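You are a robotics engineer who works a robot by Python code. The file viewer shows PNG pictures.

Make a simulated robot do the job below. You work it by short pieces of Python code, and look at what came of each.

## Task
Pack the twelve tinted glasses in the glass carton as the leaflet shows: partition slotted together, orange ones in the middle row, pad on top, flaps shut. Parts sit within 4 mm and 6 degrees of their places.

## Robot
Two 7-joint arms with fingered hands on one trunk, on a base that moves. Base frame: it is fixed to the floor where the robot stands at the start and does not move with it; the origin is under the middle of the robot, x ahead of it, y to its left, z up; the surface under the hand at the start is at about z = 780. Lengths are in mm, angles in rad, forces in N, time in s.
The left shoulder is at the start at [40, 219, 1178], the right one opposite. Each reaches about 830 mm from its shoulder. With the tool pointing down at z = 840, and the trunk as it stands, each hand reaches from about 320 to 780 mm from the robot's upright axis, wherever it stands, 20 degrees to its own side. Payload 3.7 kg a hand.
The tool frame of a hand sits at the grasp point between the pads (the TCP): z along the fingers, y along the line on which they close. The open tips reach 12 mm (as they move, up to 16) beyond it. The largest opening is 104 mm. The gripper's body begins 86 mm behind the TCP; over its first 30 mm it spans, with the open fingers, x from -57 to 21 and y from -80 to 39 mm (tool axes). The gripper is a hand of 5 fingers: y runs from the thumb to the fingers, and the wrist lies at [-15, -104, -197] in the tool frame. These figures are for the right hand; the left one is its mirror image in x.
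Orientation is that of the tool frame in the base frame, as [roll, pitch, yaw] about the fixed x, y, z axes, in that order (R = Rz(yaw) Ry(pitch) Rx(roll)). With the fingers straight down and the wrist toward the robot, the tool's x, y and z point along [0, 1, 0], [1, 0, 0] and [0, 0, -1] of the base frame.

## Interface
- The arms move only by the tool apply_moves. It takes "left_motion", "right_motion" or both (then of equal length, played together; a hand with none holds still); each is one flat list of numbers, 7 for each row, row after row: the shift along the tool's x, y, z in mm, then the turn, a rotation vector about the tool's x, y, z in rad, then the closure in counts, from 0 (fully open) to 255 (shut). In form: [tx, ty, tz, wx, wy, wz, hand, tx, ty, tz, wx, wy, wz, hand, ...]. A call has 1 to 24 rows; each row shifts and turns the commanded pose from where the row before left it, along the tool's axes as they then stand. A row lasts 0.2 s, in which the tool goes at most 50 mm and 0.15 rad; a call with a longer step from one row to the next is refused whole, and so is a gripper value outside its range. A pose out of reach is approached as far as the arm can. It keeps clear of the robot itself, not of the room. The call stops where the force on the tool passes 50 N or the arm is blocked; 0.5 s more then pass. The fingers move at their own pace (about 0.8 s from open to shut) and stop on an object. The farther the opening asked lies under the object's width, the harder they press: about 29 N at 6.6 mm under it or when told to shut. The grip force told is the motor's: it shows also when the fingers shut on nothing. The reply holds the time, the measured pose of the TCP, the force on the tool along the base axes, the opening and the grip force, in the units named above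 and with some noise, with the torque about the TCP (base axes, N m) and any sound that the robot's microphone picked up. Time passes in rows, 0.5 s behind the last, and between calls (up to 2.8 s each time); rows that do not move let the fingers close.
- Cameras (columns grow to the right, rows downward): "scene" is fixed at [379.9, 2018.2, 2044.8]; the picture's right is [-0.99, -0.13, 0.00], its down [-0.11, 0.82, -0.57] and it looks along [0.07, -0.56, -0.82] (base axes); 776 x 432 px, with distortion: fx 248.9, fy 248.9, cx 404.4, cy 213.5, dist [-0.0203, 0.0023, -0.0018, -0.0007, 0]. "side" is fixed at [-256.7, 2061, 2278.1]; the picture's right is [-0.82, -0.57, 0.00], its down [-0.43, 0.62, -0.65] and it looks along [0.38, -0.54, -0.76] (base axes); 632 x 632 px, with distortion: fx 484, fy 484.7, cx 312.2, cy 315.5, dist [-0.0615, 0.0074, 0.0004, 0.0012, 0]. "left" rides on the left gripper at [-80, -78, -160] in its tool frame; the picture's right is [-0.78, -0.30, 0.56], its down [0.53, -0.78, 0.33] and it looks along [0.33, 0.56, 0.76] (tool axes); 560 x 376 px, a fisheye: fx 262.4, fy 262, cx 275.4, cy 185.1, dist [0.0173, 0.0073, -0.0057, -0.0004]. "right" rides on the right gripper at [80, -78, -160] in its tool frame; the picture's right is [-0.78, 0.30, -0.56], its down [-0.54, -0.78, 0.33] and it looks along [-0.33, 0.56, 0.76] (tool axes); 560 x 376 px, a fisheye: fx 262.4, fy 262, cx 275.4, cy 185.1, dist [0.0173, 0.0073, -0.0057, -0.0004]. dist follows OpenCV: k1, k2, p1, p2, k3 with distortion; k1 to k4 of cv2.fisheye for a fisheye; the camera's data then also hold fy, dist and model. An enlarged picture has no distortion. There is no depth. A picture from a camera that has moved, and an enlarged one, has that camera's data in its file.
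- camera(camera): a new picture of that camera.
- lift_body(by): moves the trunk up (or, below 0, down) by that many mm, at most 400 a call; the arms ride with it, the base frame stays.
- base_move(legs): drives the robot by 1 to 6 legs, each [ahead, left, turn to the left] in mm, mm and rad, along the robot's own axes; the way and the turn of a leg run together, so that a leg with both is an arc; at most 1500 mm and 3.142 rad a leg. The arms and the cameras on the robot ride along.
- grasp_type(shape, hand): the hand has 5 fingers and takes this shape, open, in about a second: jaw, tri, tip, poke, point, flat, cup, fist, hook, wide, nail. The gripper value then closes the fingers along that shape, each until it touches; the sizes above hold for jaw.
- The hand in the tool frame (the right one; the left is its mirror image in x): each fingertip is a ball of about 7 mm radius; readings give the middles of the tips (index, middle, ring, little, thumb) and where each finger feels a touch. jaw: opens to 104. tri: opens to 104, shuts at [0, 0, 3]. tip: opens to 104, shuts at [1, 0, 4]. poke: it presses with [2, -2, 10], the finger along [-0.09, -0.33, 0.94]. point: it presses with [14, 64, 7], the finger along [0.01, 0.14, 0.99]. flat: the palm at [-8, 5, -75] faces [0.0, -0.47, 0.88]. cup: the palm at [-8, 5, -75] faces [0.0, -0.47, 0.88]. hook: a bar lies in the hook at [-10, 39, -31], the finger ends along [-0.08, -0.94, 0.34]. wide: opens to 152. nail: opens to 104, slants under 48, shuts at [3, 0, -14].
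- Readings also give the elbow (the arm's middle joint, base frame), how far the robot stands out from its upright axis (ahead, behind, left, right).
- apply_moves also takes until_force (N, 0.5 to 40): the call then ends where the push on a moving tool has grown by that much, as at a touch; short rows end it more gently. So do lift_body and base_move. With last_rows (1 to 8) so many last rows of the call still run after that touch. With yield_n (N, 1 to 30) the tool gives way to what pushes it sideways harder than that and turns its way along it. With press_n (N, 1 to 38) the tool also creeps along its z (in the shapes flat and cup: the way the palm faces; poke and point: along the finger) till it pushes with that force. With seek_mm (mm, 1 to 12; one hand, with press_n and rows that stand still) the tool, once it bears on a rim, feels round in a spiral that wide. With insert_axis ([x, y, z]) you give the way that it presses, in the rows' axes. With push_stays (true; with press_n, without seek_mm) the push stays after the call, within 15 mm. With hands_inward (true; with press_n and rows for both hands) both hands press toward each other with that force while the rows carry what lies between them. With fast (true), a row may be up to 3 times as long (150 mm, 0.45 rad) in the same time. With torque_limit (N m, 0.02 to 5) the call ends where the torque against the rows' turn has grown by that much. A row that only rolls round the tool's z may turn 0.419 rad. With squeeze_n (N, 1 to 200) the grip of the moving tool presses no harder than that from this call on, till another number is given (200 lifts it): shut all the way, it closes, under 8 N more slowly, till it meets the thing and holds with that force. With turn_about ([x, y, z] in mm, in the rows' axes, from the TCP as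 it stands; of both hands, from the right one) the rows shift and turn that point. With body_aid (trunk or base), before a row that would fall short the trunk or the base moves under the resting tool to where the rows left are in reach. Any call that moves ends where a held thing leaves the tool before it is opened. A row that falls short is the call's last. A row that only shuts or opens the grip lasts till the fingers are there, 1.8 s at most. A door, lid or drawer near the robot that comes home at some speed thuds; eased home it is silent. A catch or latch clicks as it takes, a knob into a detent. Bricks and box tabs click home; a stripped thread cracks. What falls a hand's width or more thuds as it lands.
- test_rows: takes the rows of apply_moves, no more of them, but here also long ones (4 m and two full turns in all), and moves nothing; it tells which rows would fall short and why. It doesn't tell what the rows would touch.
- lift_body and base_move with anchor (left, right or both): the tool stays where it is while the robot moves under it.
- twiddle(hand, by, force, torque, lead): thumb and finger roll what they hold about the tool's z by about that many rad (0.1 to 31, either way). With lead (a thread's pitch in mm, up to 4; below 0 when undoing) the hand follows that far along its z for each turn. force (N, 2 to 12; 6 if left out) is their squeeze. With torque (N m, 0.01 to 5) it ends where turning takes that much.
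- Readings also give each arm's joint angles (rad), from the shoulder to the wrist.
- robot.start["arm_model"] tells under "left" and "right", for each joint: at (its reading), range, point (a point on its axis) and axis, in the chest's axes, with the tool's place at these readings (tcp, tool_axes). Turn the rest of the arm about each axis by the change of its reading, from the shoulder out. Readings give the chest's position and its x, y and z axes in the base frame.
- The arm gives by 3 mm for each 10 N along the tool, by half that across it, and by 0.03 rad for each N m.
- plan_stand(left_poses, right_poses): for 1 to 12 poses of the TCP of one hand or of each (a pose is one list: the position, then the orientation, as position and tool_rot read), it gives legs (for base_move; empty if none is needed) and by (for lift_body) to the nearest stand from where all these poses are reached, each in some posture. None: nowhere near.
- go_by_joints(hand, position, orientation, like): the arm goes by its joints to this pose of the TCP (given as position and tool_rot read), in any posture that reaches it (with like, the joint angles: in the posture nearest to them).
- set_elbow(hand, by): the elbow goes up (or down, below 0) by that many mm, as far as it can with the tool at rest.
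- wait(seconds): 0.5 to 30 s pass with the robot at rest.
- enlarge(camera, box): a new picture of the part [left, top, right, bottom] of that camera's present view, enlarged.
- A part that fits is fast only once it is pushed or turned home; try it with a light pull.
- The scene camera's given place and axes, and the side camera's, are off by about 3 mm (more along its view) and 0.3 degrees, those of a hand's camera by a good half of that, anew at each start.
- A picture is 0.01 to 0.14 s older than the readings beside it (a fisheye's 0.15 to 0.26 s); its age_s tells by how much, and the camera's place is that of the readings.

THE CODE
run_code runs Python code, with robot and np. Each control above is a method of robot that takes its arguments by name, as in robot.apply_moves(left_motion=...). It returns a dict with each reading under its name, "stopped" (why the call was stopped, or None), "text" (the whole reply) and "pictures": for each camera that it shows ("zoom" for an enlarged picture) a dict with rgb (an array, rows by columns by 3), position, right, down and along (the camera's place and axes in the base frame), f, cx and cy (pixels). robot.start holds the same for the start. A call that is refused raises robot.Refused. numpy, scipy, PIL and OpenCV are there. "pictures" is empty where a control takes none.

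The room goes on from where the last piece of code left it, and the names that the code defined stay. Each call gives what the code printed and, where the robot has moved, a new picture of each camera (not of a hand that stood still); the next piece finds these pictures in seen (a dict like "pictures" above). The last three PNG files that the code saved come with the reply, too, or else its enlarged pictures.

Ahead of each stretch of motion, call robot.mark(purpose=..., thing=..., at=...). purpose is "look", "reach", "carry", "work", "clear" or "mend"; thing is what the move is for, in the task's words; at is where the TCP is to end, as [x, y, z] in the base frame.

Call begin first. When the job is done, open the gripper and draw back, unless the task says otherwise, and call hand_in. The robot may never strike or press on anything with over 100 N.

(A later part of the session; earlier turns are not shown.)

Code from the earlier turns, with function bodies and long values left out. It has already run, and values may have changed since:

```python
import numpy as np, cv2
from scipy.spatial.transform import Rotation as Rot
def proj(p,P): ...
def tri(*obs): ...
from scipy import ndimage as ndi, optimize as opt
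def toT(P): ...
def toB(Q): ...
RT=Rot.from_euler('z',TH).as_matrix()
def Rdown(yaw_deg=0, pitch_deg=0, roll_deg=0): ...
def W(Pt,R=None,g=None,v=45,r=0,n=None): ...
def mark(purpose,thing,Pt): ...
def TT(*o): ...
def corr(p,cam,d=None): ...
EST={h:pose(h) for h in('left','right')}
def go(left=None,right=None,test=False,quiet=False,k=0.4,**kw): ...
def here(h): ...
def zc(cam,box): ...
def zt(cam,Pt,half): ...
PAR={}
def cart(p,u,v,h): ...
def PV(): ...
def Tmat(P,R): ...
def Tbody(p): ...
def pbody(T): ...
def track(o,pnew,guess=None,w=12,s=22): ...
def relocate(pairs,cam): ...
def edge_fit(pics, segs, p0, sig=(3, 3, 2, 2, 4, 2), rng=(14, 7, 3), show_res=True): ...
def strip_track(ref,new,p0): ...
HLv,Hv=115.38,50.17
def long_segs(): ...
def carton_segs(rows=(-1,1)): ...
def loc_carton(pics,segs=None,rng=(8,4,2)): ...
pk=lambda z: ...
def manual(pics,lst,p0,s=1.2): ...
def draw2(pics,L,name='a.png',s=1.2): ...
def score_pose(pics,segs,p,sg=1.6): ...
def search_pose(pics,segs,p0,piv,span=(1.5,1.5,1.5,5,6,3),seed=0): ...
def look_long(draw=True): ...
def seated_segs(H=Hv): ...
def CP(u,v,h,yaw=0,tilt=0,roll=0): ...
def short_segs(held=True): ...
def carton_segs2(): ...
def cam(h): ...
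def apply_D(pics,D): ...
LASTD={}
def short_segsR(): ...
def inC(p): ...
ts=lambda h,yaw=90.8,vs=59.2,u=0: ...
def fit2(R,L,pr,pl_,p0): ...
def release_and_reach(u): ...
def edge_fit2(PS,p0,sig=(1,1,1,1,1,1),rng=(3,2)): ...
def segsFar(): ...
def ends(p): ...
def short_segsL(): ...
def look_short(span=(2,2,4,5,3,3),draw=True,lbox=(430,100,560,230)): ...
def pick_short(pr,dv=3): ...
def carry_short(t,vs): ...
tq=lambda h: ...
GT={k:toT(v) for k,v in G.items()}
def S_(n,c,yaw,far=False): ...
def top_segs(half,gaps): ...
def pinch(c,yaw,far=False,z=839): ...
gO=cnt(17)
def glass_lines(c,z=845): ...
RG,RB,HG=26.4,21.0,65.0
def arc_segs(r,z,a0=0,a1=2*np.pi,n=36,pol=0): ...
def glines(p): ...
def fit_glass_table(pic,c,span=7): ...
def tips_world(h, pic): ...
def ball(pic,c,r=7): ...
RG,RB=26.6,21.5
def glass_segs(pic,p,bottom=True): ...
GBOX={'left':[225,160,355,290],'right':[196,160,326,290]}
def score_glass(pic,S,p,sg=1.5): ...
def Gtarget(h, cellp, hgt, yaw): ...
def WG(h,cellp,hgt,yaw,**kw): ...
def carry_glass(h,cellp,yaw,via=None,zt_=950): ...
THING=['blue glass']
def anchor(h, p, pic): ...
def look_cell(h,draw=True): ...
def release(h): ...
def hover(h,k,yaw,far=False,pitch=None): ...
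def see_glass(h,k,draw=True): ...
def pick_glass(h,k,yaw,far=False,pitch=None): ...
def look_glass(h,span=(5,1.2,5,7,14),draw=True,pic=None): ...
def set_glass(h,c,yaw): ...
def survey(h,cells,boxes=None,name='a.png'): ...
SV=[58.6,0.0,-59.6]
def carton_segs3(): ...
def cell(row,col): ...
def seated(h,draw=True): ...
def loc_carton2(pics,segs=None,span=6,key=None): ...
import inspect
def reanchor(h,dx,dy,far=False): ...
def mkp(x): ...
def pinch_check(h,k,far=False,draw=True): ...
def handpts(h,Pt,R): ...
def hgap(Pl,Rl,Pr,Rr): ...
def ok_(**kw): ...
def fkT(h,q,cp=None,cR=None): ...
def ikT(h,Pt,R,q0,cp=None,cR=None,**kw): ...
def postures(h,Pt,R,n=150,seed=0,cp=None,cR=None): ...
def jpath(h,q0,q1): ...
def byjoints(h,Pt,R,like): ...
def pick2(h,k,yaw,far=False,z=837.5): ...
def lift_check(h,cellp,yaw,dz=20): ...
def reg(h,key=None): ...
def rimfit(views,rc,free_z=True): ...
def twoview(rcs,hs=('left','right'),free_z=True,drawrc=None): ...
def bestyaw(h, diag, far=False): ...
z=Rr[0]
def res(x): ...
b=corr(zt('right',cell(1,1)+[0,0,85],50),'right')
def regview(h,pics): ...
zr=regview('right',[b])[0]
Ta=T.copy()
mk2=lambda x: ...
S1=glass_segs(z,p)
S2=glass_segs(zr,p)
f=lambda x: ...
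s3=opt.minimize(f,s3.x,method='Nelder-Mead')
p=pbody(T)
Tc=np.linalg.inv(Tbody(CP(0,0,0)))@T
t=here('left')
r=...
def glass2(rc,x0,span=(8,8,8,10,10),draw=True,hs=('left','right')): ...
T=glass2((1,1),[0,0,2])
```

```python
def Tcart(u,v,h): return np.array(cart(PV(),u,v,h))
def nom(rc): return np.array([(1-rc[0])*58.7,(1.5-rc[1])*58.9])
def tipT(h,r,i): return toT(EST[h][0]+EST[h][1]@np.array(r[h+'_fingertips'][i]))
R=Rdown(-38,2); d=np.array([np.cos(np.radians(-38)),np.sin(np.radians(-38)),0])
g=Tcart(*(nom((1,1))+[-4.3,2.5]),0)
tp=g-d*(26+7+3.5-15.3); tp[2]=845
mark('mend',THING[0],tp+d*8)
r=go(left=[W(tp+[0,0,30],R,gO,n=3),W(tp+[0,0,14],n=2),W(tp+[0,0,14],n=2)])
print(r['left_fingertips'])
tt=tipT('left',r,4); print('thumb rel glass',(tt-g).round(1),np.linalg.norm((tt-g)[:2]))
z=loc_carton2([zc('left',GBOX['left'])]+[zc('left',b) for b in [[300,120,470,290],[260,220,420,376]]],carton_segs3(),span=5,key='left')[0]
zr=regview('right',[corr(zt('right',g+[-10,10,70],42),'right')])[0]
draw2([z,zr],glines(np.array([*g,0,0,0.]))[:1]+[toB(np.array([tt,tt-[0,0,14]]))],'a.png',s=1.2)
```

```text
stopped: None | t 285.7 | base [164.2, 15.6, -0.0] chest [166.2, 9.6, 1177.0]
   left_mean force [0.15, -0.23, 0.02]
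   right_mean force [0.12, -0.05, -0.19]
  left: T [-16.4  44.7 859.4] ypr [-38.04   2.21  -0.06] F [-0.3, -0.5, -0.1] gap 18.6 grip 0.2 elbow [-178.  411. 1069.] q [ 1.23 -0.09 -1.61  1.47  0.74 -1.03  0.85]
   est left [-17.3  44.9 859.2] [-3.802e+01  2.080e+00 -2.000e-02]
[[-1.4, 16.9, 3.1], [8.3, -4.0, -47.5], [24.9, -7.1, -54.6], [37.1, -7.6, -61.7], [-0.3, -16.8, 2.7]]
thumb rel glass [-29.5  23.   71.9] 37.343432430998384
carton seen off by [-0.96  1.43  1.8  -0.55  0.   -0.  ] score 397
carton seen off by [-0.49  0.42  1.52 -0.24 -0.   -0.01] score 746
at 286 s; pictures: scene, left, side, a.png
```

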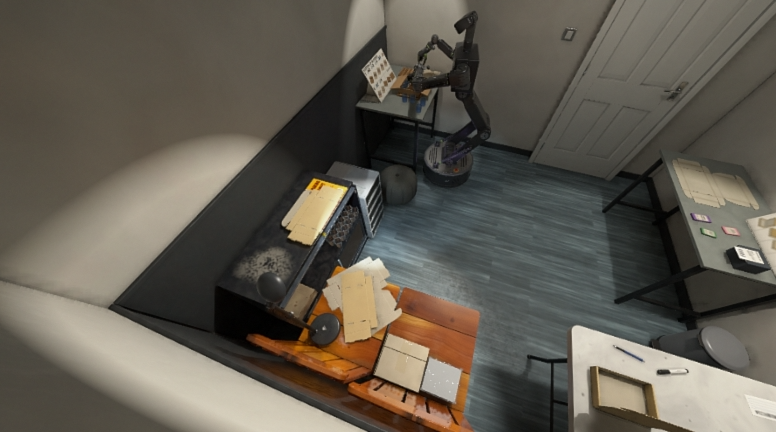

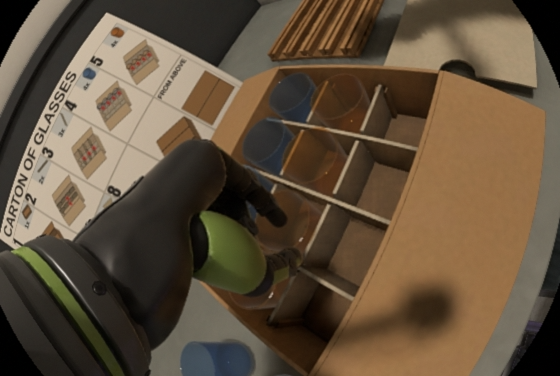

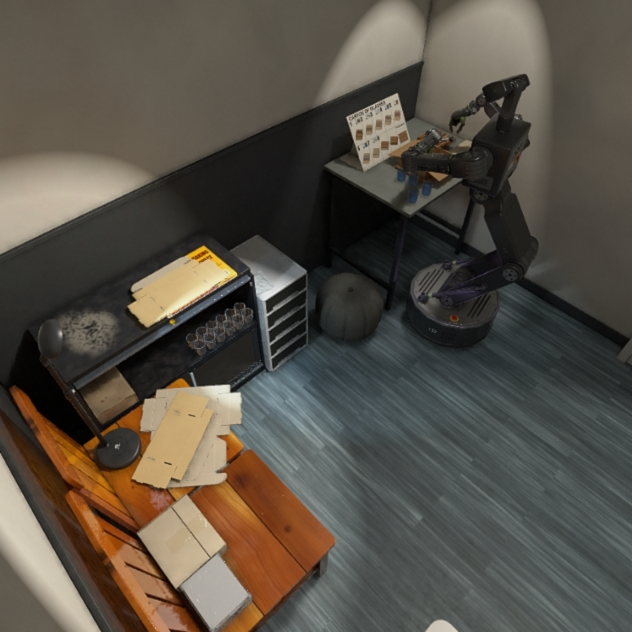

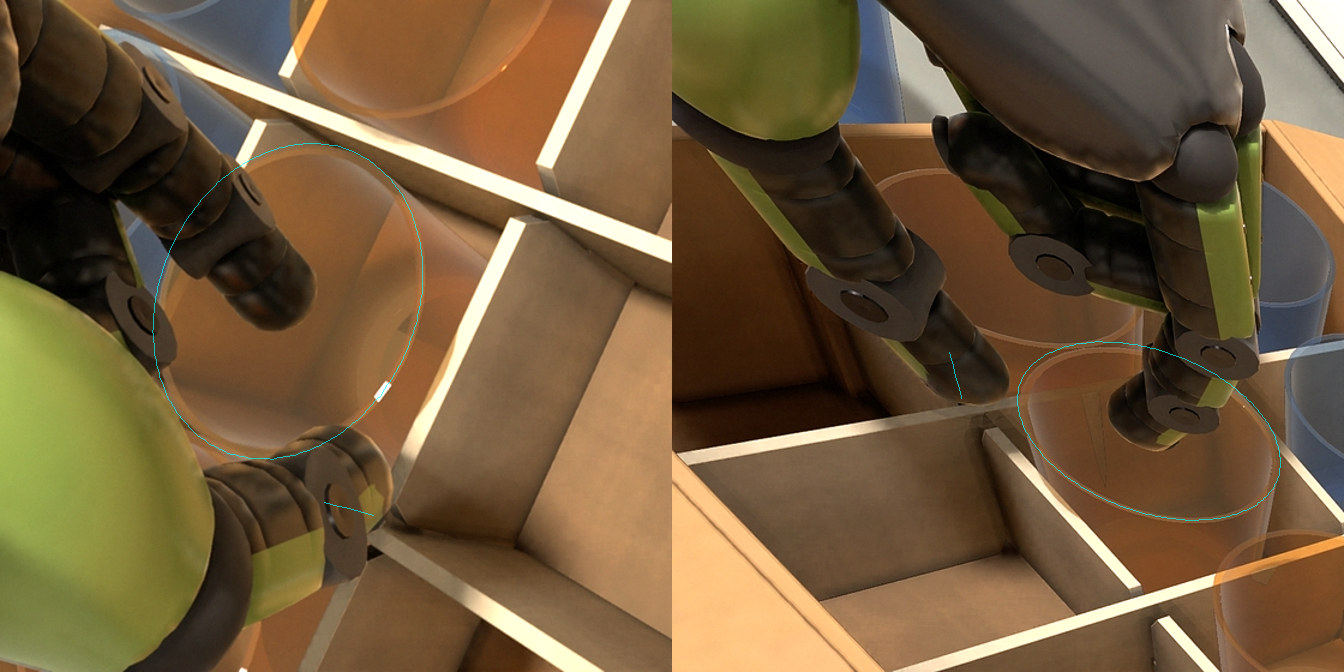

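```python
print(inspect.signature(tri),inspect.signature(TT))
def ray(p,uv):
    d=np.array(p['along'])+np.array(p['right'])*(uv[0]-p['cx'])/p['f']+np.array(p['down'])*(uv[1]-p['cy'])/p['f']; return np.array(p['position'],float),d/np.linalg.norm(d)
def tri2(obs):
    A=np.zeros((3,3)); b=np.zeros(3); rs=[ray(p,uv) for p,uv in obs]
    for o,d in rs: M=np.eye(3)-np.outer(d,d); A+=M; b+=M@o
    X=np.linalg.solve(A,b); return toT(X),[round(float(np.linalg.norm(np.cross(X-o,d))),1) for o,d in rs]
th,e=tri2([(z,np.array([350,468])/1.2),(zr,np.array([975-672,372])/1.2)]); print('thumb',(th-g).round(1),np.linalg.norm((th-g)[:2]),e)
ix,e=tri2([(z,np.array([278,294])/1.2),(zr,np.array([1145-672,417])/1.2)]); print('index',(ix-g).round(1),e,'model',(tipT('left',r,0)-g).round(1))
```

```text
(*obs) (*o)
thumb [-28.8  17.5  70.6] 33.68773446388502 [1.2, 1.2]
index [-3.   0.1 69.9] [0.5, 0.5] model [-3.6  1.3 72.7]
at 286 s; pictures: none, as the robot has not moved
```

```python
t=here('left'); dd=np.array([4.3,-2.6,0]); dd/=np.linalg.norm(dd)
r=go(left=[W(t+[0,0,-12],v=4),W(t+[0,0,-12]+dd*8,v=2.2),W(t+[0,0,-12]+dd*8,n=2)],until_force=2.5)
V=twoview([(1,1)],drawrc=(1,1))
```

```text
stopped: None | t 287.9 | base [164.2, 15.6, -0.0] chest [166.0, 9.7, 1177.0]
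   left_mean force [-1.06, 0.62, 0.87]
   left_touch [None, None, None, None, [-2.1, -18.9, 11.3]]
   right_mean force [0.07, 0.06, 0.06]
  left: T [ -9.8  40.3 846.2] ypr [-38.15   2.1   -0.11] F [0.2, 0.7, 1.1] gap 18.2 grip 0.0 elbow [-177.  401. 1065.] q [ 1.21 -0.11 -1.61  1.4   0.73 -1.    0.83]
   est left [-10.2  40.6 846.8] [-38.07   2.09  -0.06]
carton seen off by [-1.13  2.21  3.04 -0.21  0.   -0.01] score 555
carton seen off by [ 0.13  0.25  1.1  -0.08  0.01 -0.  ] score 726
(1, 1) [ 0.2 -1.5  1. ] 89
at 288 s; pictures: scene, left, side, a.png
```

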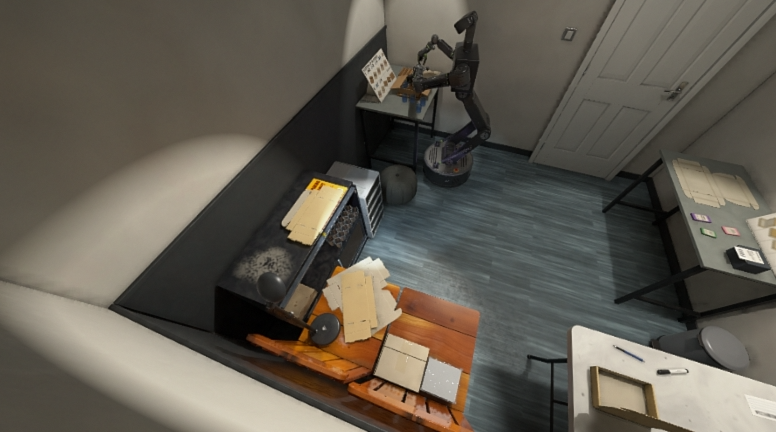

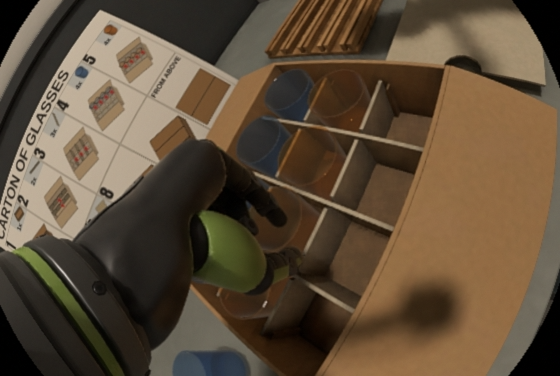

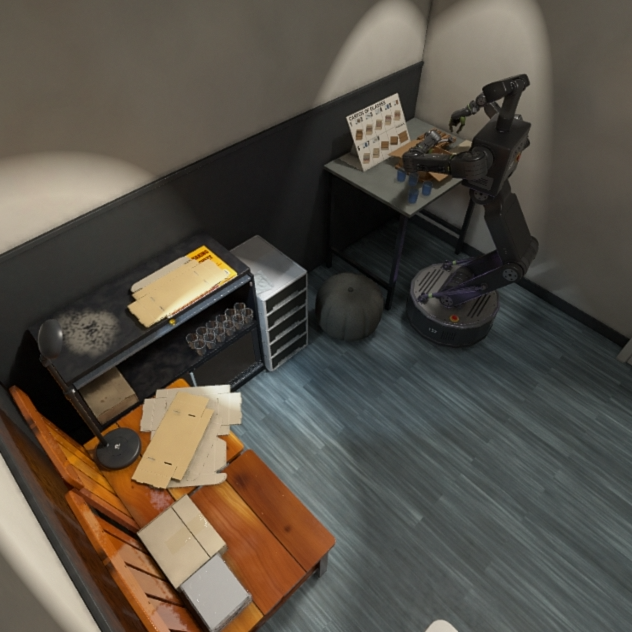

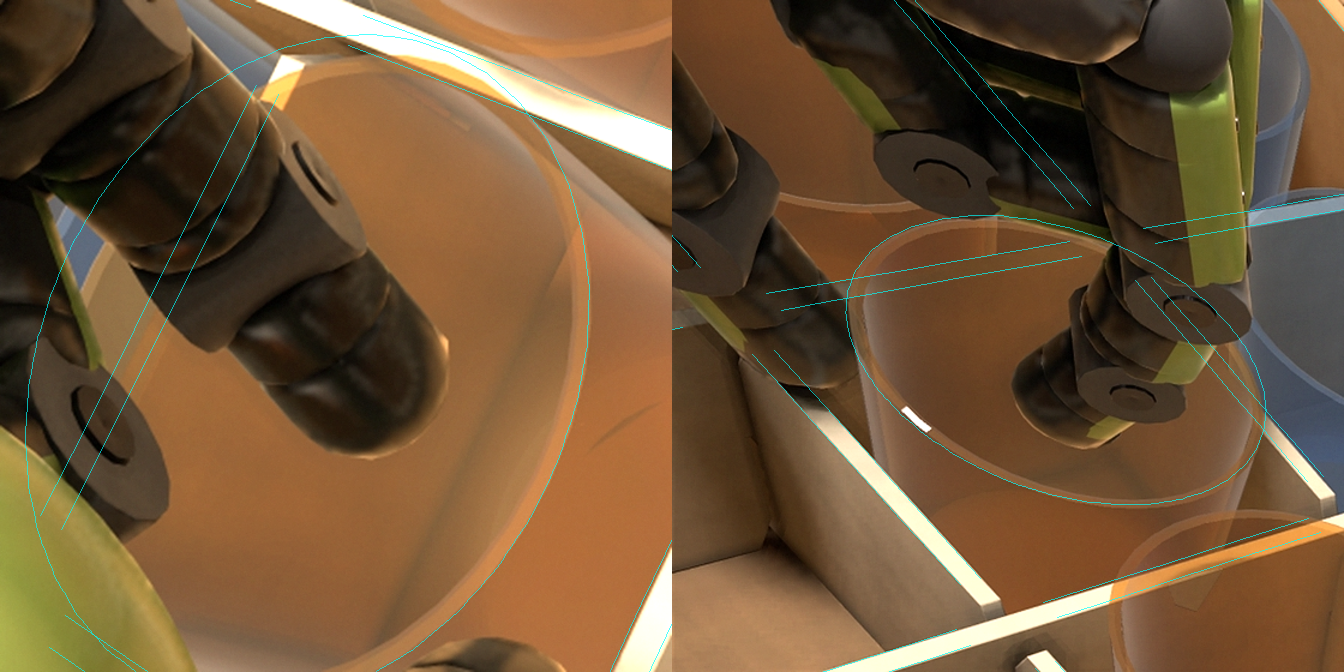

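```python
Pl=pinch(GT['b2'],-45,True,866); Rl=Rdown(-45,-3)
for k in('b1','b3','b4'):
    for yaw in(30,45,60): print(k,yaw,[round(hgap(Pl,Rl,pinch(GT[k],yaw,True,z),Rdown(yaw,-3))) for z in(838,905,945)],end='; ')
    print()
t=here('left'); path=[W(t-dd*1.5+[0,0,6],v=6,r=1),W(t-dd*1.5+[0,0,30],v=14,r=1),W(t+[0,0,62],v=25,r=25)]+hover('left','b2',-45,True)
print(ok_(left=path))
```

```text
b1 30 [4, 7, 3]; b1 45 [3, 6, 3]; b1 60 [2, 6, 1]; 
b3 30 [5, 45, 45]; b3 45 [19, 49, 49]; b3 60 [31, 31, 30]; 
b4 30 [10, 60, 83]; b4 45 [15, 64, 89]; b4 60 [28, 69, 81]; 
15 rows; every row is in reach
left fingertips at the last pose, as now bent (base frame): [[524.0, 45.0, 861.0], [522.0, 64.0, 912.0], [534.0, 76.0, 921.0], [544.0, 83.0, 928.0], [507.0, 72.0, 863.0]]
True
at 288 s; pictures: scene, side
```

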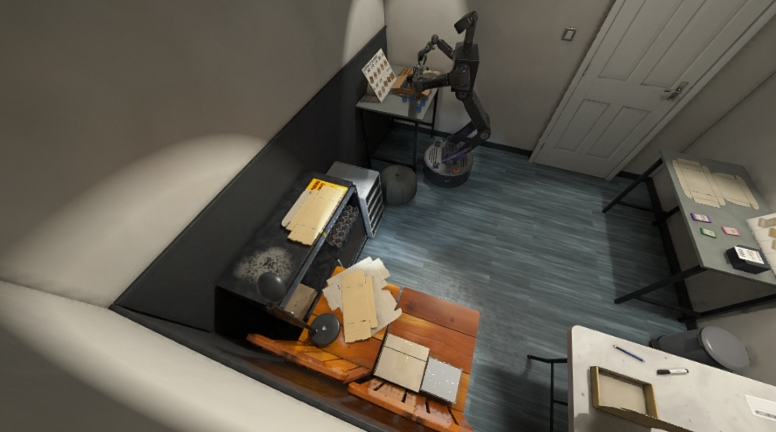

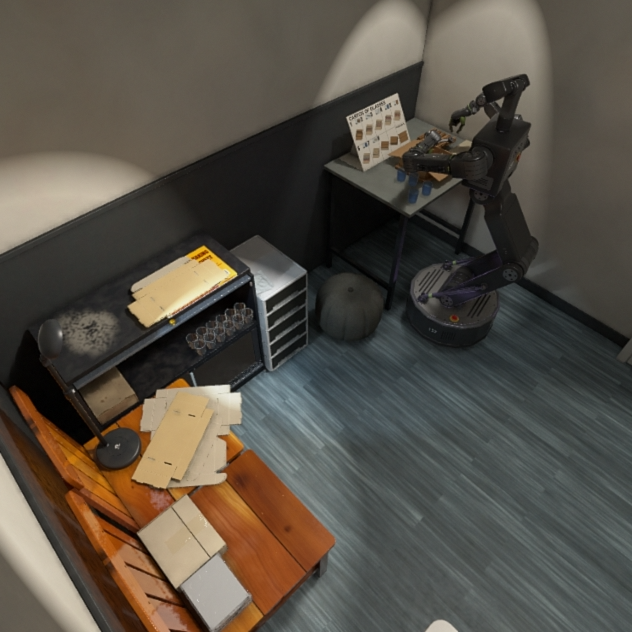

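```python
LW=np.array([-135,355,905.])
print([round(hgap(LW,Rl,pinch(GT['b3'],45,True,z),Rdown(45,-3))) for z in(838,905,945)])
path=path[:3]+[W(LW,Rl),W(LW,n=2)]
if ok_(left=path):
    mark('clear',THING[0],LW); r=go(left=path)
    V=twoview([(0,0),(0,1),(0,2),(0,3),(1,0),(1,1),(1,2),(1,3)],drawrc=(0,1))
```

```text
[74, 81, 96]
14 rows; every row is in reach
left fingertips at the last pose, as now bent (base frame): [[537.0, 110.0, 899.0], [534.0, 130.0, 951.0], [547.0, 141.0, 959.0], [557.0, 149.0, 966.0], [520.0, 137.0, 902.0]]
stopped: None | t 291.4 | base [164.2, 15.6, -0.0] chest [166.3, 12.4, 1179.2]
   left_mean force [0.01, 0.45, -0.09]
   right_mean force [-0.13, -0.2, 0.09]
  left: T [-135.9  354.4  903.2] ypr [-44.91  -2.96   0.17] F [0.4, -0.2, 0.3] gap 17.6 grip 0.0 elbow [-342.  682. 1132.] q [ 1.33  0.98 -1.58  2.28  1.11 -0.94  0.4 ]
   est left [-135.3  354.8  904.3] [-44.96  -2.98   0.07]
carton seen off by [-2.13  4.33  4.07 -0.6  -0.01 -0.  ] score 325
carton seen off by [ 1.05 -0.43  0.26 -0.04  0.01 -0.01] score 902
(0, 0) [-3.6 -0.4 -0.8] 125
(0, 1) [-1.2 -4.3 -0.9] 128
(0, 2) [ 1.  -1.2 -1. ] 119
(0, 3) [-1.1 -0.6 -1.2] 90
(1, 0) [-2.7 -3.5 -0.7] 128
(1, 1) [-1.7  0.2 -0.7] 126
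(1, 2) [-0.7  2.4 -0.8] 106
(1, 3) [-0.1  0.1 -1.2] 87
at 291 s; pictures: scene, left, side, a.png
```

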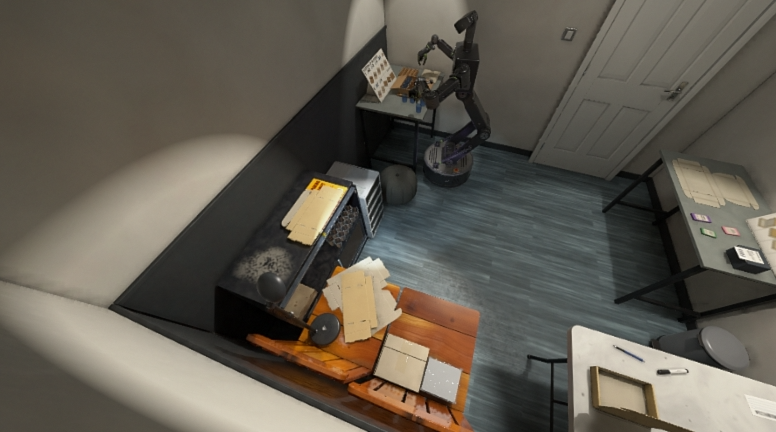

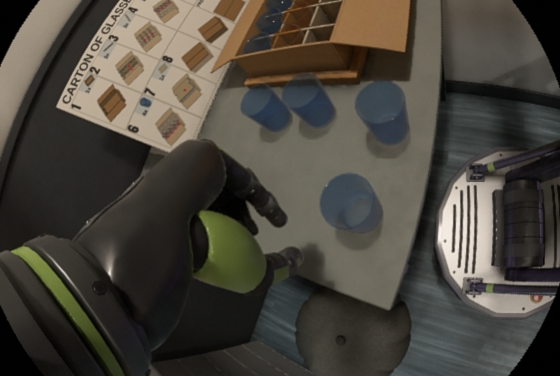

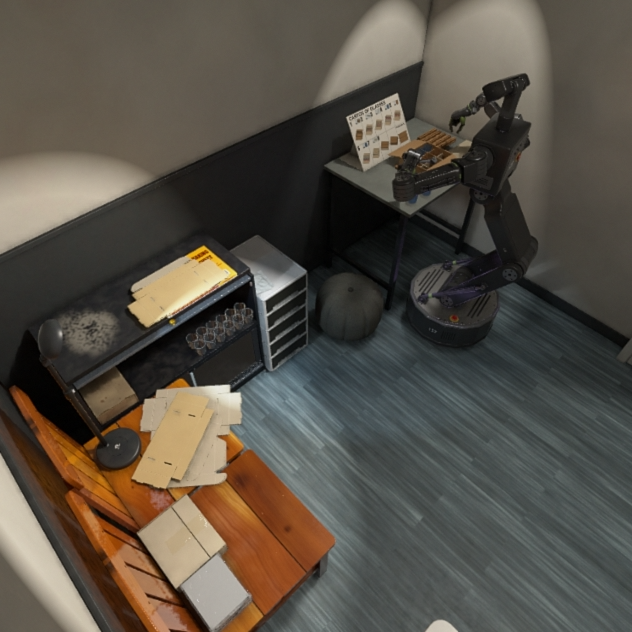

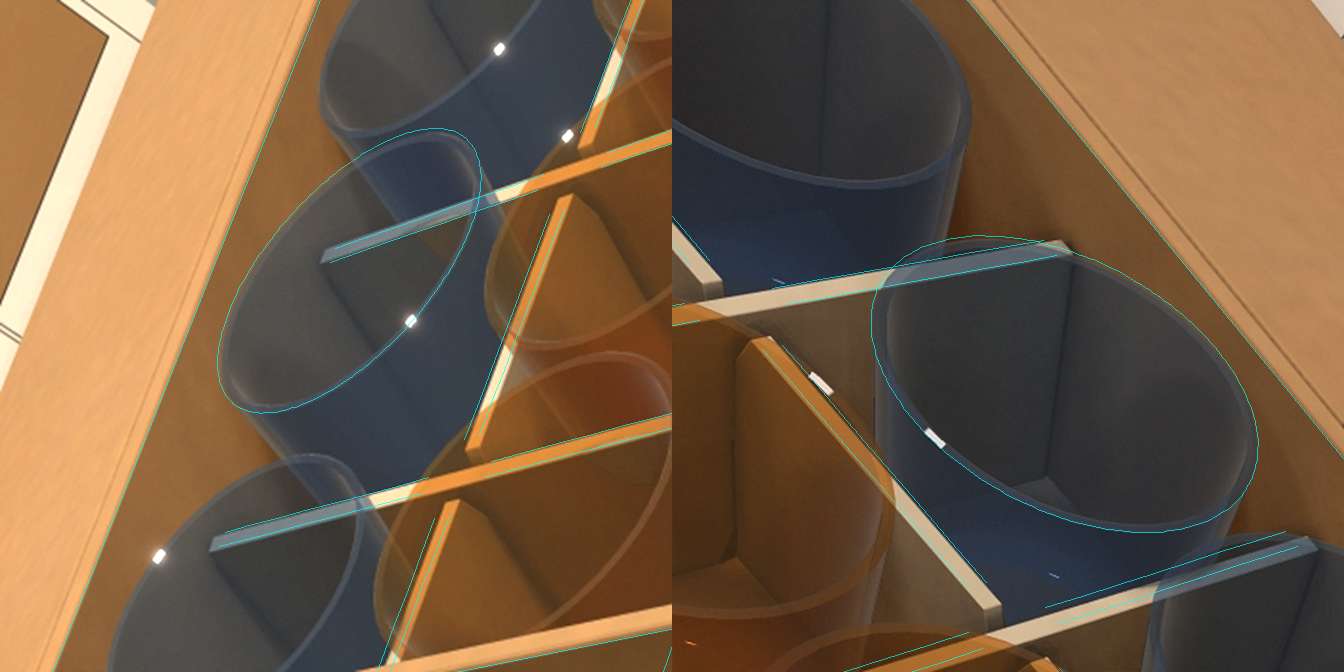

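```python
print(SV,Hv)
survey('right',[])
```

```text
[58.6, 0.0, -59.6] 50.17
carton seen off by [ 1.05 -0.43  0.26 -0.04  0.01 -0.01] score 902
Lfar [29.  -0.   0.1]; Lnear [-29.3   0.    0.1]; S59 [-0.  58.8 89.8]; S0 [-0.  -0.4 89.2]; S-58 [ -0.  -59.1  89.4];
at 291 s; pictures: a.png
```

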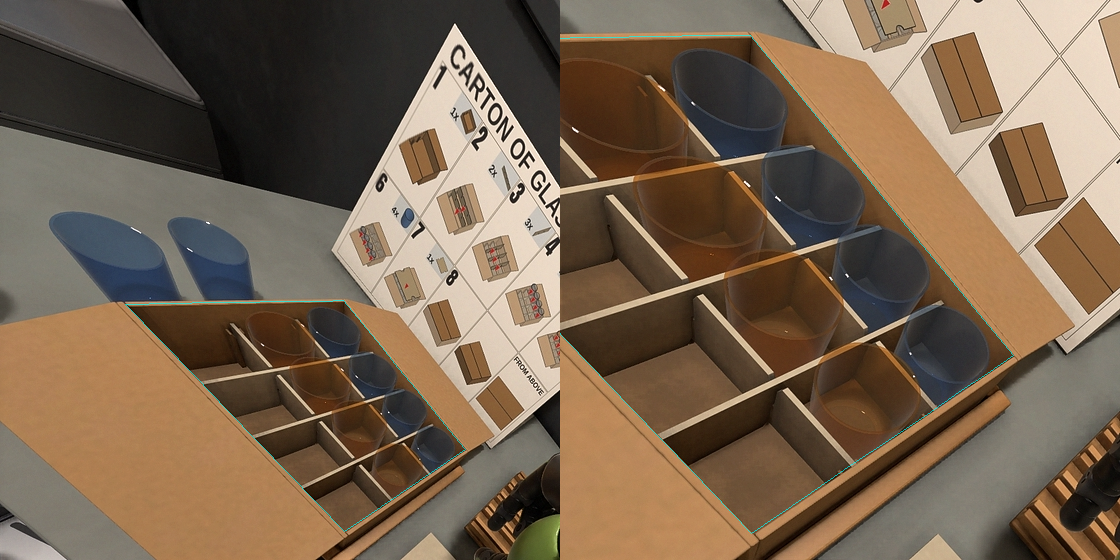

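```python
print(type(PAR),PAR['c_u'],PAR['c_v'])
def setpar(k,v):
    x=PAR[k]
    if isinstance(x,(list,np.ndarray)): x[0]=v
    elif isinstance(x,tuple): PAR[k]=(v,)+x[1:]
    else: PAR[k]=v
setpar('c_u',4.2); setpar('c_v',-0.3); print(PV()['c_u'],PV()['c_v'])
def thumb_pose(rc,off,ang,dist,z,yaw=45,pitch=-3):
    g=Tcart(*(nom(rc)+off),0); a=np.radians(ang); th=g-dist*np.array([np.cos(a),np.sin(a),0]); R=Rdown(yaw,pitch)
    tp=toT(toB(th)-R@np.array([0.3,-16.3,0])); tp[2]=z; return tp,R
tp1,R1=thumb_pose((0,1),[-0.8,-4],43,37,862); tp2,_=thumb_pose((1,0),[-2.7,-3.5],45,37,862)
path=[W([10,-60,925],Rdown(38,-3),r=40),W(tp1+[0,0,35],R1,r=20),W(tp1,v=14),W(tp1,n=2)]
tpb=pinch(GT['b3'],45,True,838)
ok_(right=path+[W(tp1+[0,0,-14]),W(tp1+[0,0,15]),W(tp2+[0,0,15]),W(tp2+[0,0,-14]),W(tp2+[0,0,40])]+hover('right','b3',45,True)+[W(tpb),W(tpb+[0,0,105]),W([-38,-71,943],Rdown(45,-10)),W([-38,-71,843])])
```

```text
<class 'dict'> [3.3, 1.7, 5] [0.1, 0, 5]
4.2 -0.3
39 rows; every row is in reach
right fingertips at the last pose, as now bent (base frame): [[604.0, -32.0, 861.0], [594.0, -49.0, 913.0], [601.0, -64.0, 922.0], [606.0, -74.0, 927.0], [577.0, -50.0, 864.0]]
at 291 s; pictures: scene, side
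```

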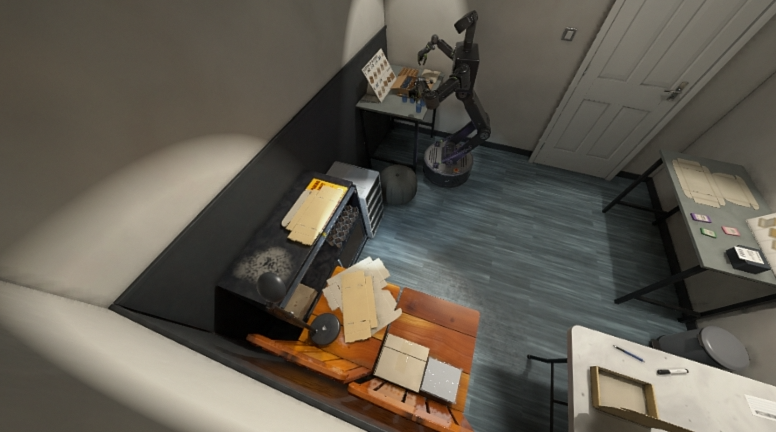

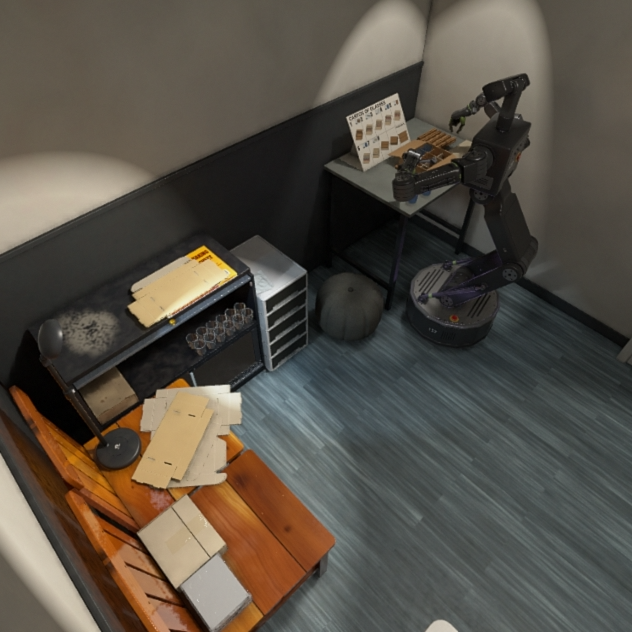

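```python
mark('mend','blue glass',tp1+[3,6,-14])
r=go(right=path)
def thumb_check(h,r,rcs,draw=True):
    boxes=[[131,120,301,290],[131,220,291,376]] if h=='right' else [[260,120,430,290],[260,220,420,376]]
    R=loc_carton2([zc(h,GBOX[h])]+[zc(h,b) for b in boxes],carton_segs3(),span=5,key=h); q=np.array(CP(0,0,0))+LASTD[h]; D=Tbody(CP(0,0,0))@np.linalg.inv(Tbody(q))
    tips=[toT((D@np.append(EST[h][0]+EST[h][1]@np.array(r[h+'_fingertips'][i]),1))[:3]) for i in(4,0)]; Ls=[]; out={}
    Ci=np.linalg.inv(Tbody(CP(0,0,0))); print('thumb in carton',(Ci@np.append(toB(tips[0]),1))[:3].round(1),'index',(Ci@np.append(toB(tips[1]),1))[:3].round(1))
    for rc in rcs:
        c=Tcart(*nom(rc),-0.8); p0=np.array([*c,0,0,0.]); S=arc_segs(RG,HG-.3)+arc_segs(RG-1.8,HG-.3)
        uv=[proj(x,toB(c+[0,0,65]))[0] for x in R]; z=R[int(np.argmin([np.abs(q_-280).max() for q_ in uv]))]
        s=opt.differential_evolution(lambda x:-score_glass(z,S,p0+np.array([*x,0,0,0,0]),1.0),[(-6,6)]*2,popsize=20,maxiter=30,seed=0,polish=False)
        out[rc]=s.x; print(rc,s.x.round(1),round(-s.fun),'thumb dist',round(np.linalg.norm(tips[0][:2]-c[:2]-s.x),1)); Ls+=glines(p0+np.array([*s.x,0,0,0,0]))[:1]
    if draw: draw2(R[:2],Ls+[toB(np.array([tips[0],tips[0]-[0,0,14]]))],'a.png',s=1.2)
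    return out
o=thumb_check('right',r,[(0,1),(0,0),(1,0),(1,1),(1,2)])
```

```text
stopped: None | t 294.1 | base [164.2, 15.6, -0.0] chest [164.6, 13.6, 1176.2]
   left_mean force [0.21, -0.07, 0.03]
   right_mean force [-0.11, 0.16, 0.04]
  right: T [ 46.8  12.4 863. ] ypr [44.92 -2.73  0.  ] F [-0.9, -0.2, 1.1] gap 17.6 grip 0.1 elbow [-243. -212.  959.] q [ 0.38  0.72 -0.25  1.87  0.94 -1.4  -0.15]
   est right [ 46.7  11.9 862.4] [44.97 -2.89 -0.  ]
carton seen off by [ 0.16  3.28 -3.33 -0.04  0.01 -0.  ] score 464
thumb in carton [31.1 -2.8 80. ] index [53.4 19.8 76.6]
(0, 1) [-0.5 -4.8] 52 thumb dist 38.6
(0, 0) [-2.6 -0.3] 60 thumb dist 94.3
(1, 0) [-2.3 -3.2] 58 thumb dist 94.2
(1, 1) [-1.5 -0. ] 59 thumb dist 45.9
(1, 2) [-0.7  1.6] 58 thumb dist 40.5
at 294 s; pictures: scene, right, side, a.png
```

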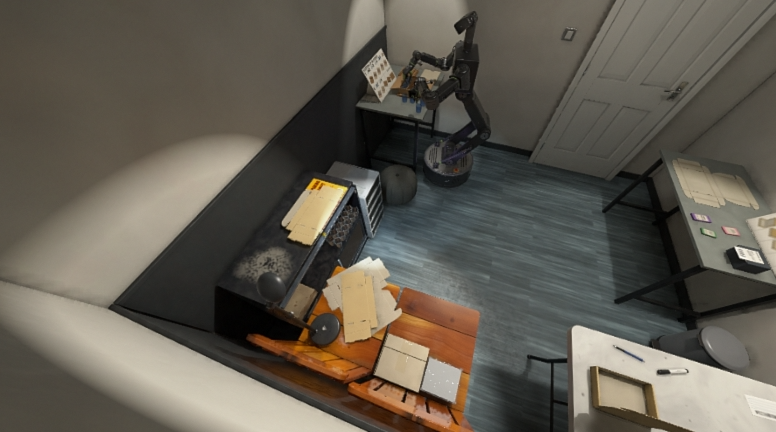

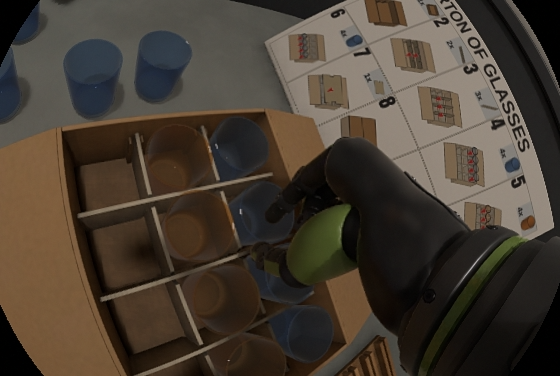

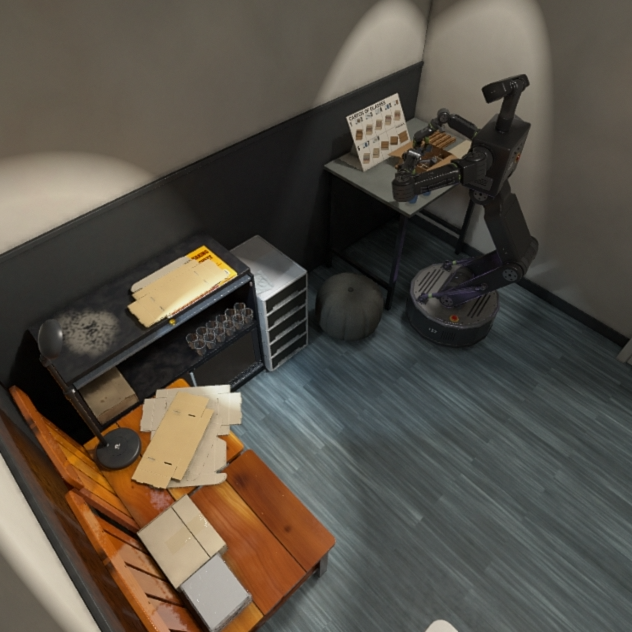

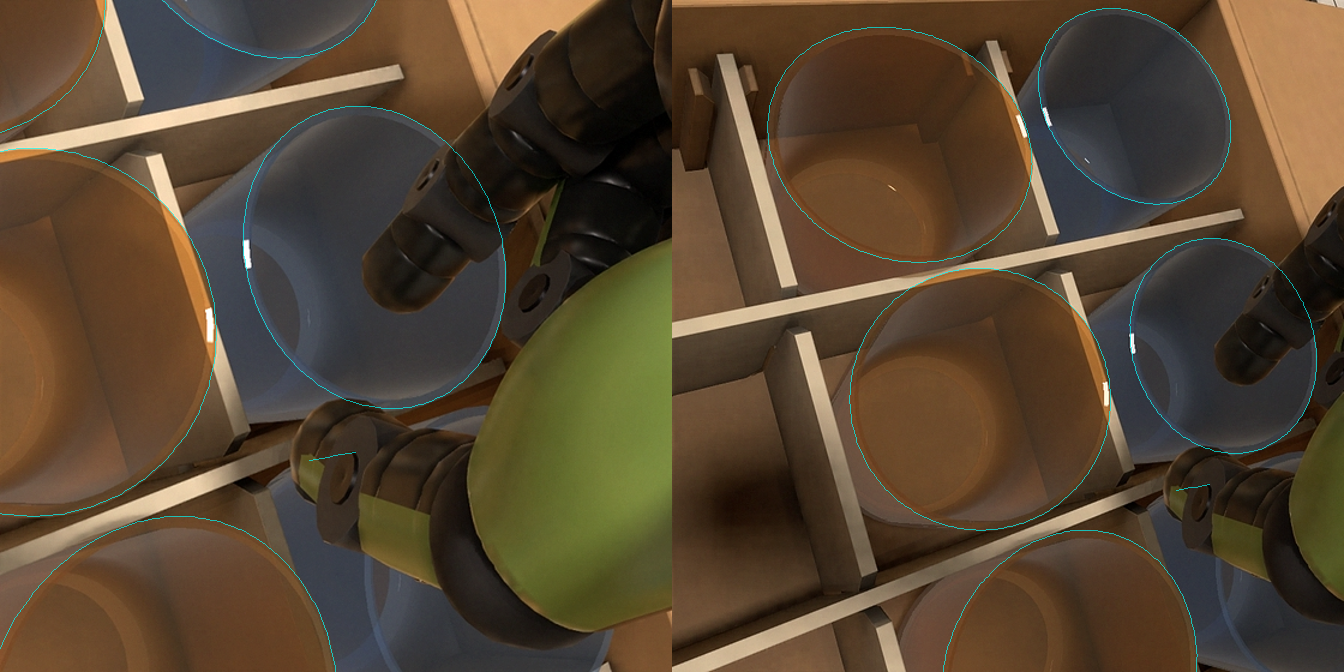

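```python
t=here('right'); dd=np.array([np.cos(np.radians(70)),np.sin(np.radians(70)),0]); a=t+[0,1.5,-17]
r=go(right=[W(a,v=4.5),W(a+dd*8.5,v=2.3),W(a+dd*8.5,n=2)],until_force=2.5)
o=thumb_check('right',r,[(0,1),(1,1),(1,2)])
```

```text
stopped: None | t 296.3 | base [164.2, 15.6, -0.0] chest [164.5, 13.7, 1176.2]
   left_mean force [0.23, 0.59, 0.21]
   right_mean force [-0.27, -0.11, -0.09]
  right: T [ 48.7  19.  845.7] ypr [44.92 -2.73  0.  ] F [-0.2, 0.1, 0.5] gap 17.7 grip 0.1 elbow [-244. -202.  952.] q [ 0.37  0.69 -0.27  1.84  0.9  -1.36 -0.16]
   est right [ 49.2  20.4 845.5] [44.95 -2.83 -0.  ]
carton seen off by [ 0.06  4.69 -0.75 -0.12  0.01 -0.  ] score 378
thumb in carton [33.   3.4 59.9] index [56.1 27.  57.2]
(0, 1) [ 0.4 -3.6] 48 thumb dist 34.4
(1, 1) [-1.5 -0.1] 60 thumb dist 43.1
(1, 2) [-0.8  1.6] 57 thumb dist 46.0
at 296 s; pictures: scene, right, side, a.png
```

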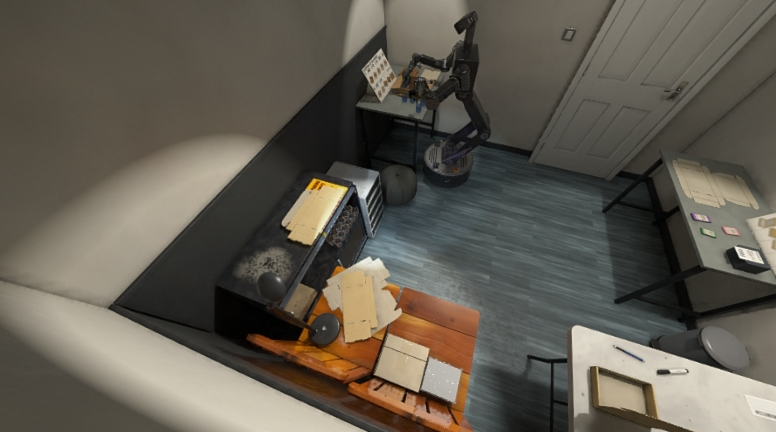

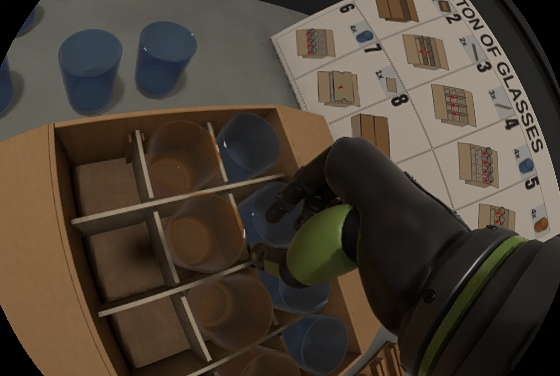

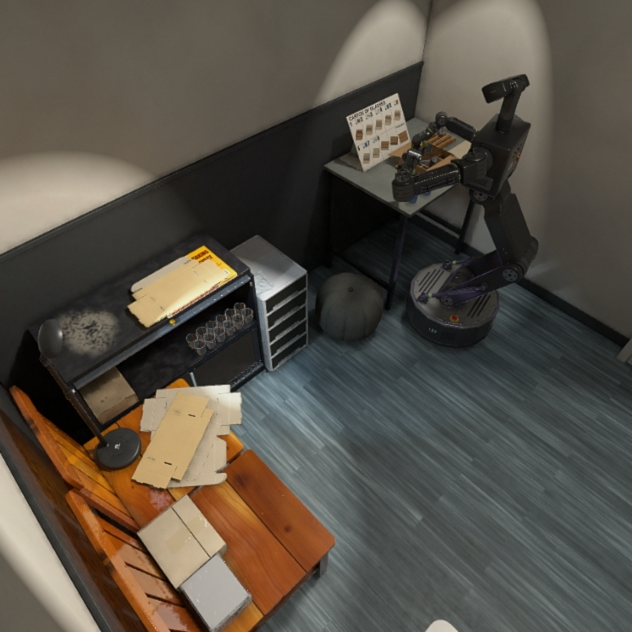

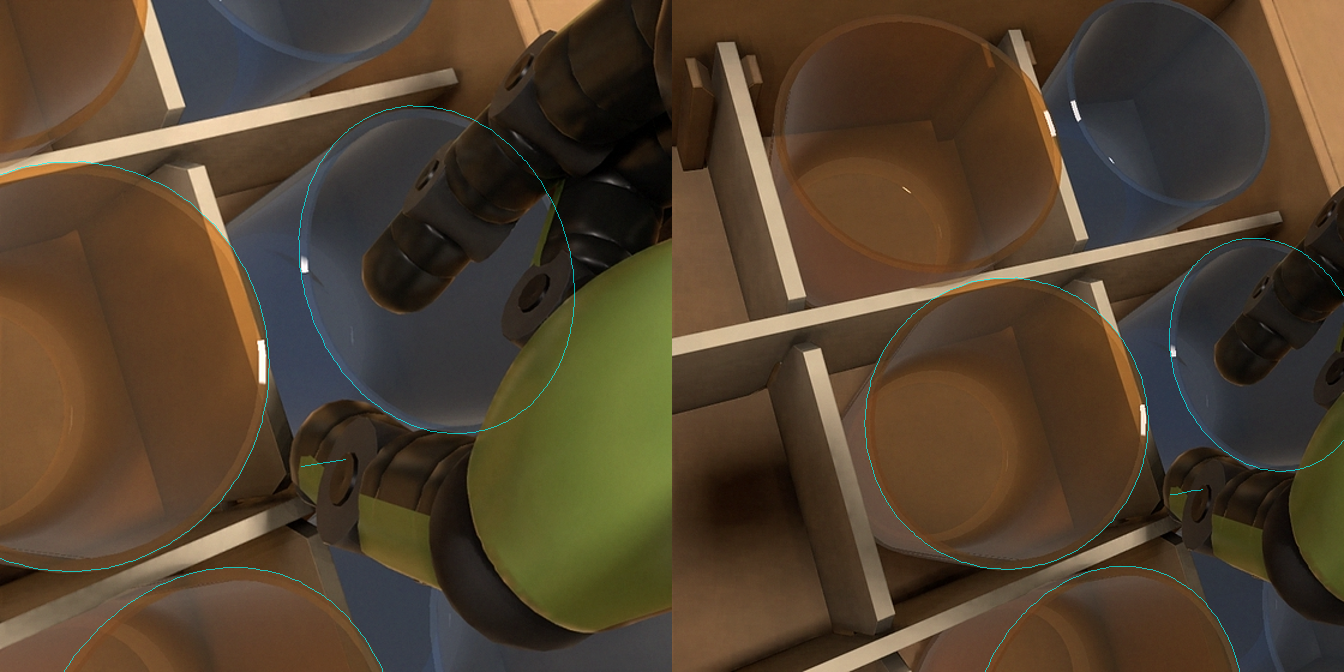

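```python
t=here('right')
r=go(right=[W(t+[-0.3,3.8,0],n=2),W(t+[-0.3,3.8,0],n=2)],until_force=2.5)
o=thumb_check('right',r,[(0,1),(1,1),(1,0),(0,0)])
```

```text
stopped: None | t 297.3 | base [164.2, 15.6, -0.0] chest [164.6, 13.7, 1176.2]
   left_mean force [0.77, -0.39, -0.2]
   right_mean force [0.12, 0.14, 0.18]
  right: T [ 48.1  23.9 845.9] ypr [44.92 -2.73  0.  ] F [-0.1, -0.2, 0.6] gap 17.7 grip 0.1 elbow [-243. -203.  951.] q [ 0.37  0.68 -0.28  1.85  0.9  -1.36 -0.15]
   est right [ 48.6  24.1 845.7] [44.94 -2.79 -0.  ]
carton seen off by [-0.01  1.9  -2.01  0.15 -0.   -0.  ] score 376
thumb in carton [32.5  9.7 61.3] index [55.7 33.2 58.6]
(0, 1) [ 1.8 -0. ] 44 thumb dist 34.2
(1, 1) [-1.5  1. ] 55 thumb dist 39.9
(1, 0) [-2.3 -2.1] 55 thumb dist 84.1
(0, 0) [-2.4  0.8] 58 thumb dist 82.9
at 298 s; pictures: scene, right, side, a.png
```

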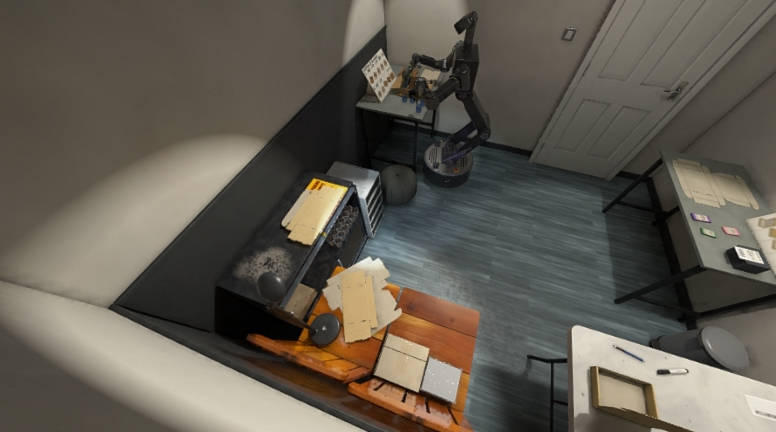

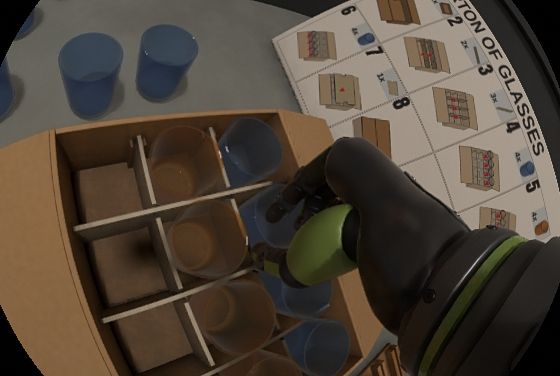

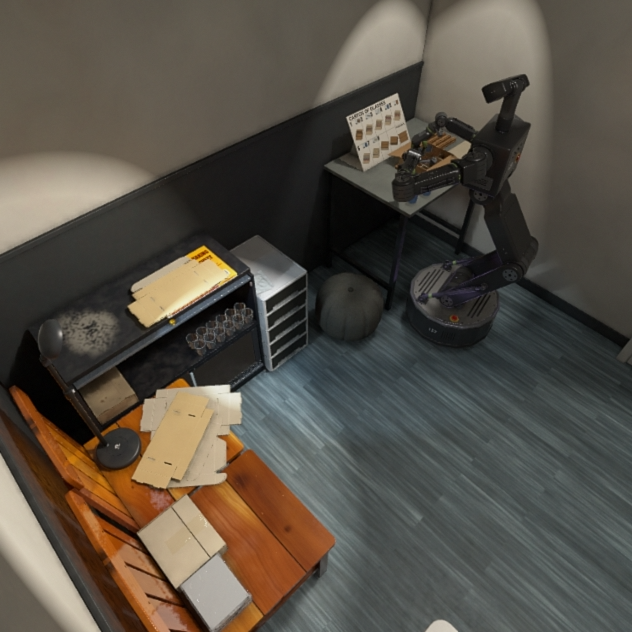

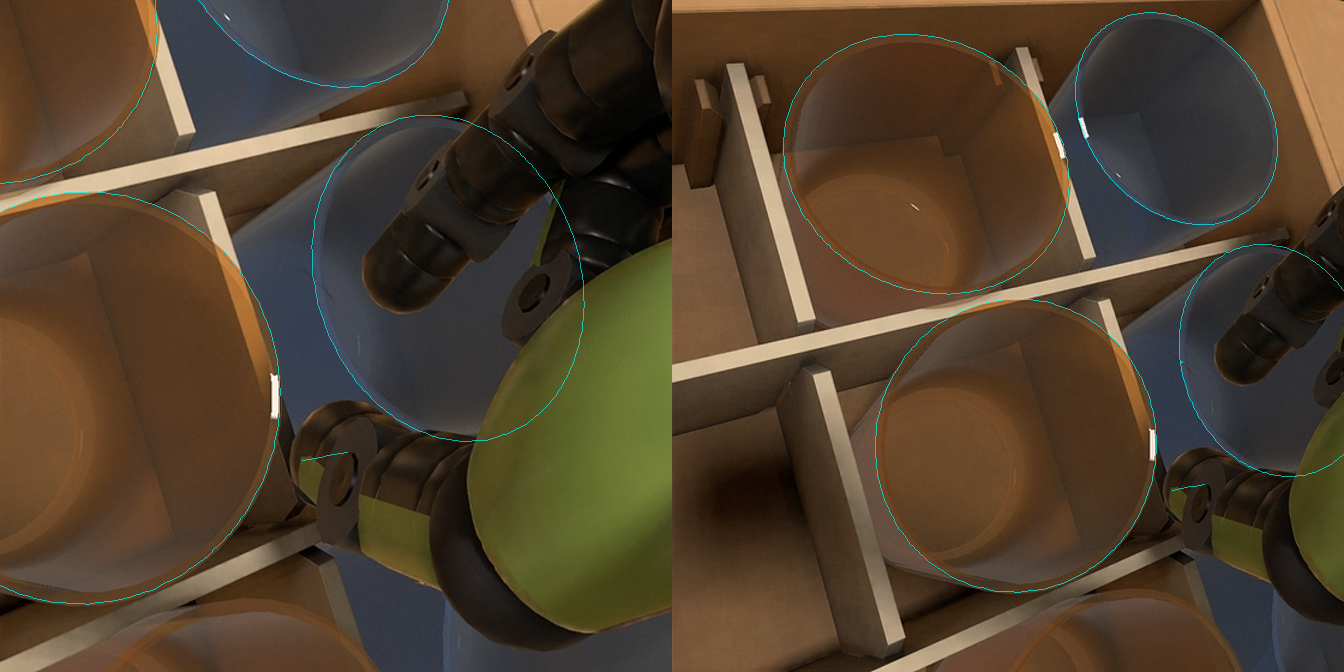

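```python
t=here('right'); a=t+[-60.5,48.3,0]; mark('mend','orange glass',a+[4.5,5.3,0])
r=go(right=[W(t+[-1.5,-1.5,7],v=7,r=1),W(t+[-3,-2,24],v=14,r=10),W(a+[0,0,24],v=30,r=8),W(a+[0,0,13],v=10),W(a+[0,0,13],n=2)])
o=thumb_check('right',r,[(1,0),(1,1),(0,0)])
```

```text
stopped: None | t 299.5 | base [164.2, 15.6, -0.0] chest [164.4, 13.9, 1176.2]
   left_mean force [-0.16, -0.27, 0.01]
   right_mean force [-0.23, -0.14, 0.0]
  right: T [-14.2  72.7 857. ] ypr [44.92 -2.73  0.  ] F [-0.8, -0.5, 0.0] gap 17.7 grip 0.1 elbow [-258. -197.  939.] q [ 0.31  0.65 -0.35  2.1   0.77 -1.45  0.06]
   est right [-12.8  72.5 858. ] [44.93 -2.76 -0.  ]
carton seen off by [-0.51  3.57  0.67 -0.01 -0.01 -0.  ] score 359
thumb in carton [-28.2  56.9  71. ] index [-5.1 80.4 68.3]
(1, 0) [-2.2 -3.8] 54 thumb dist 38.0
(1, 1) [-4.   5.3] 25 thumb dist 32.8
(0, 0) [-5.2  5. ] 40 thumb dist 89.5
at 299 s; pictures: scene, right, side, a.png
```

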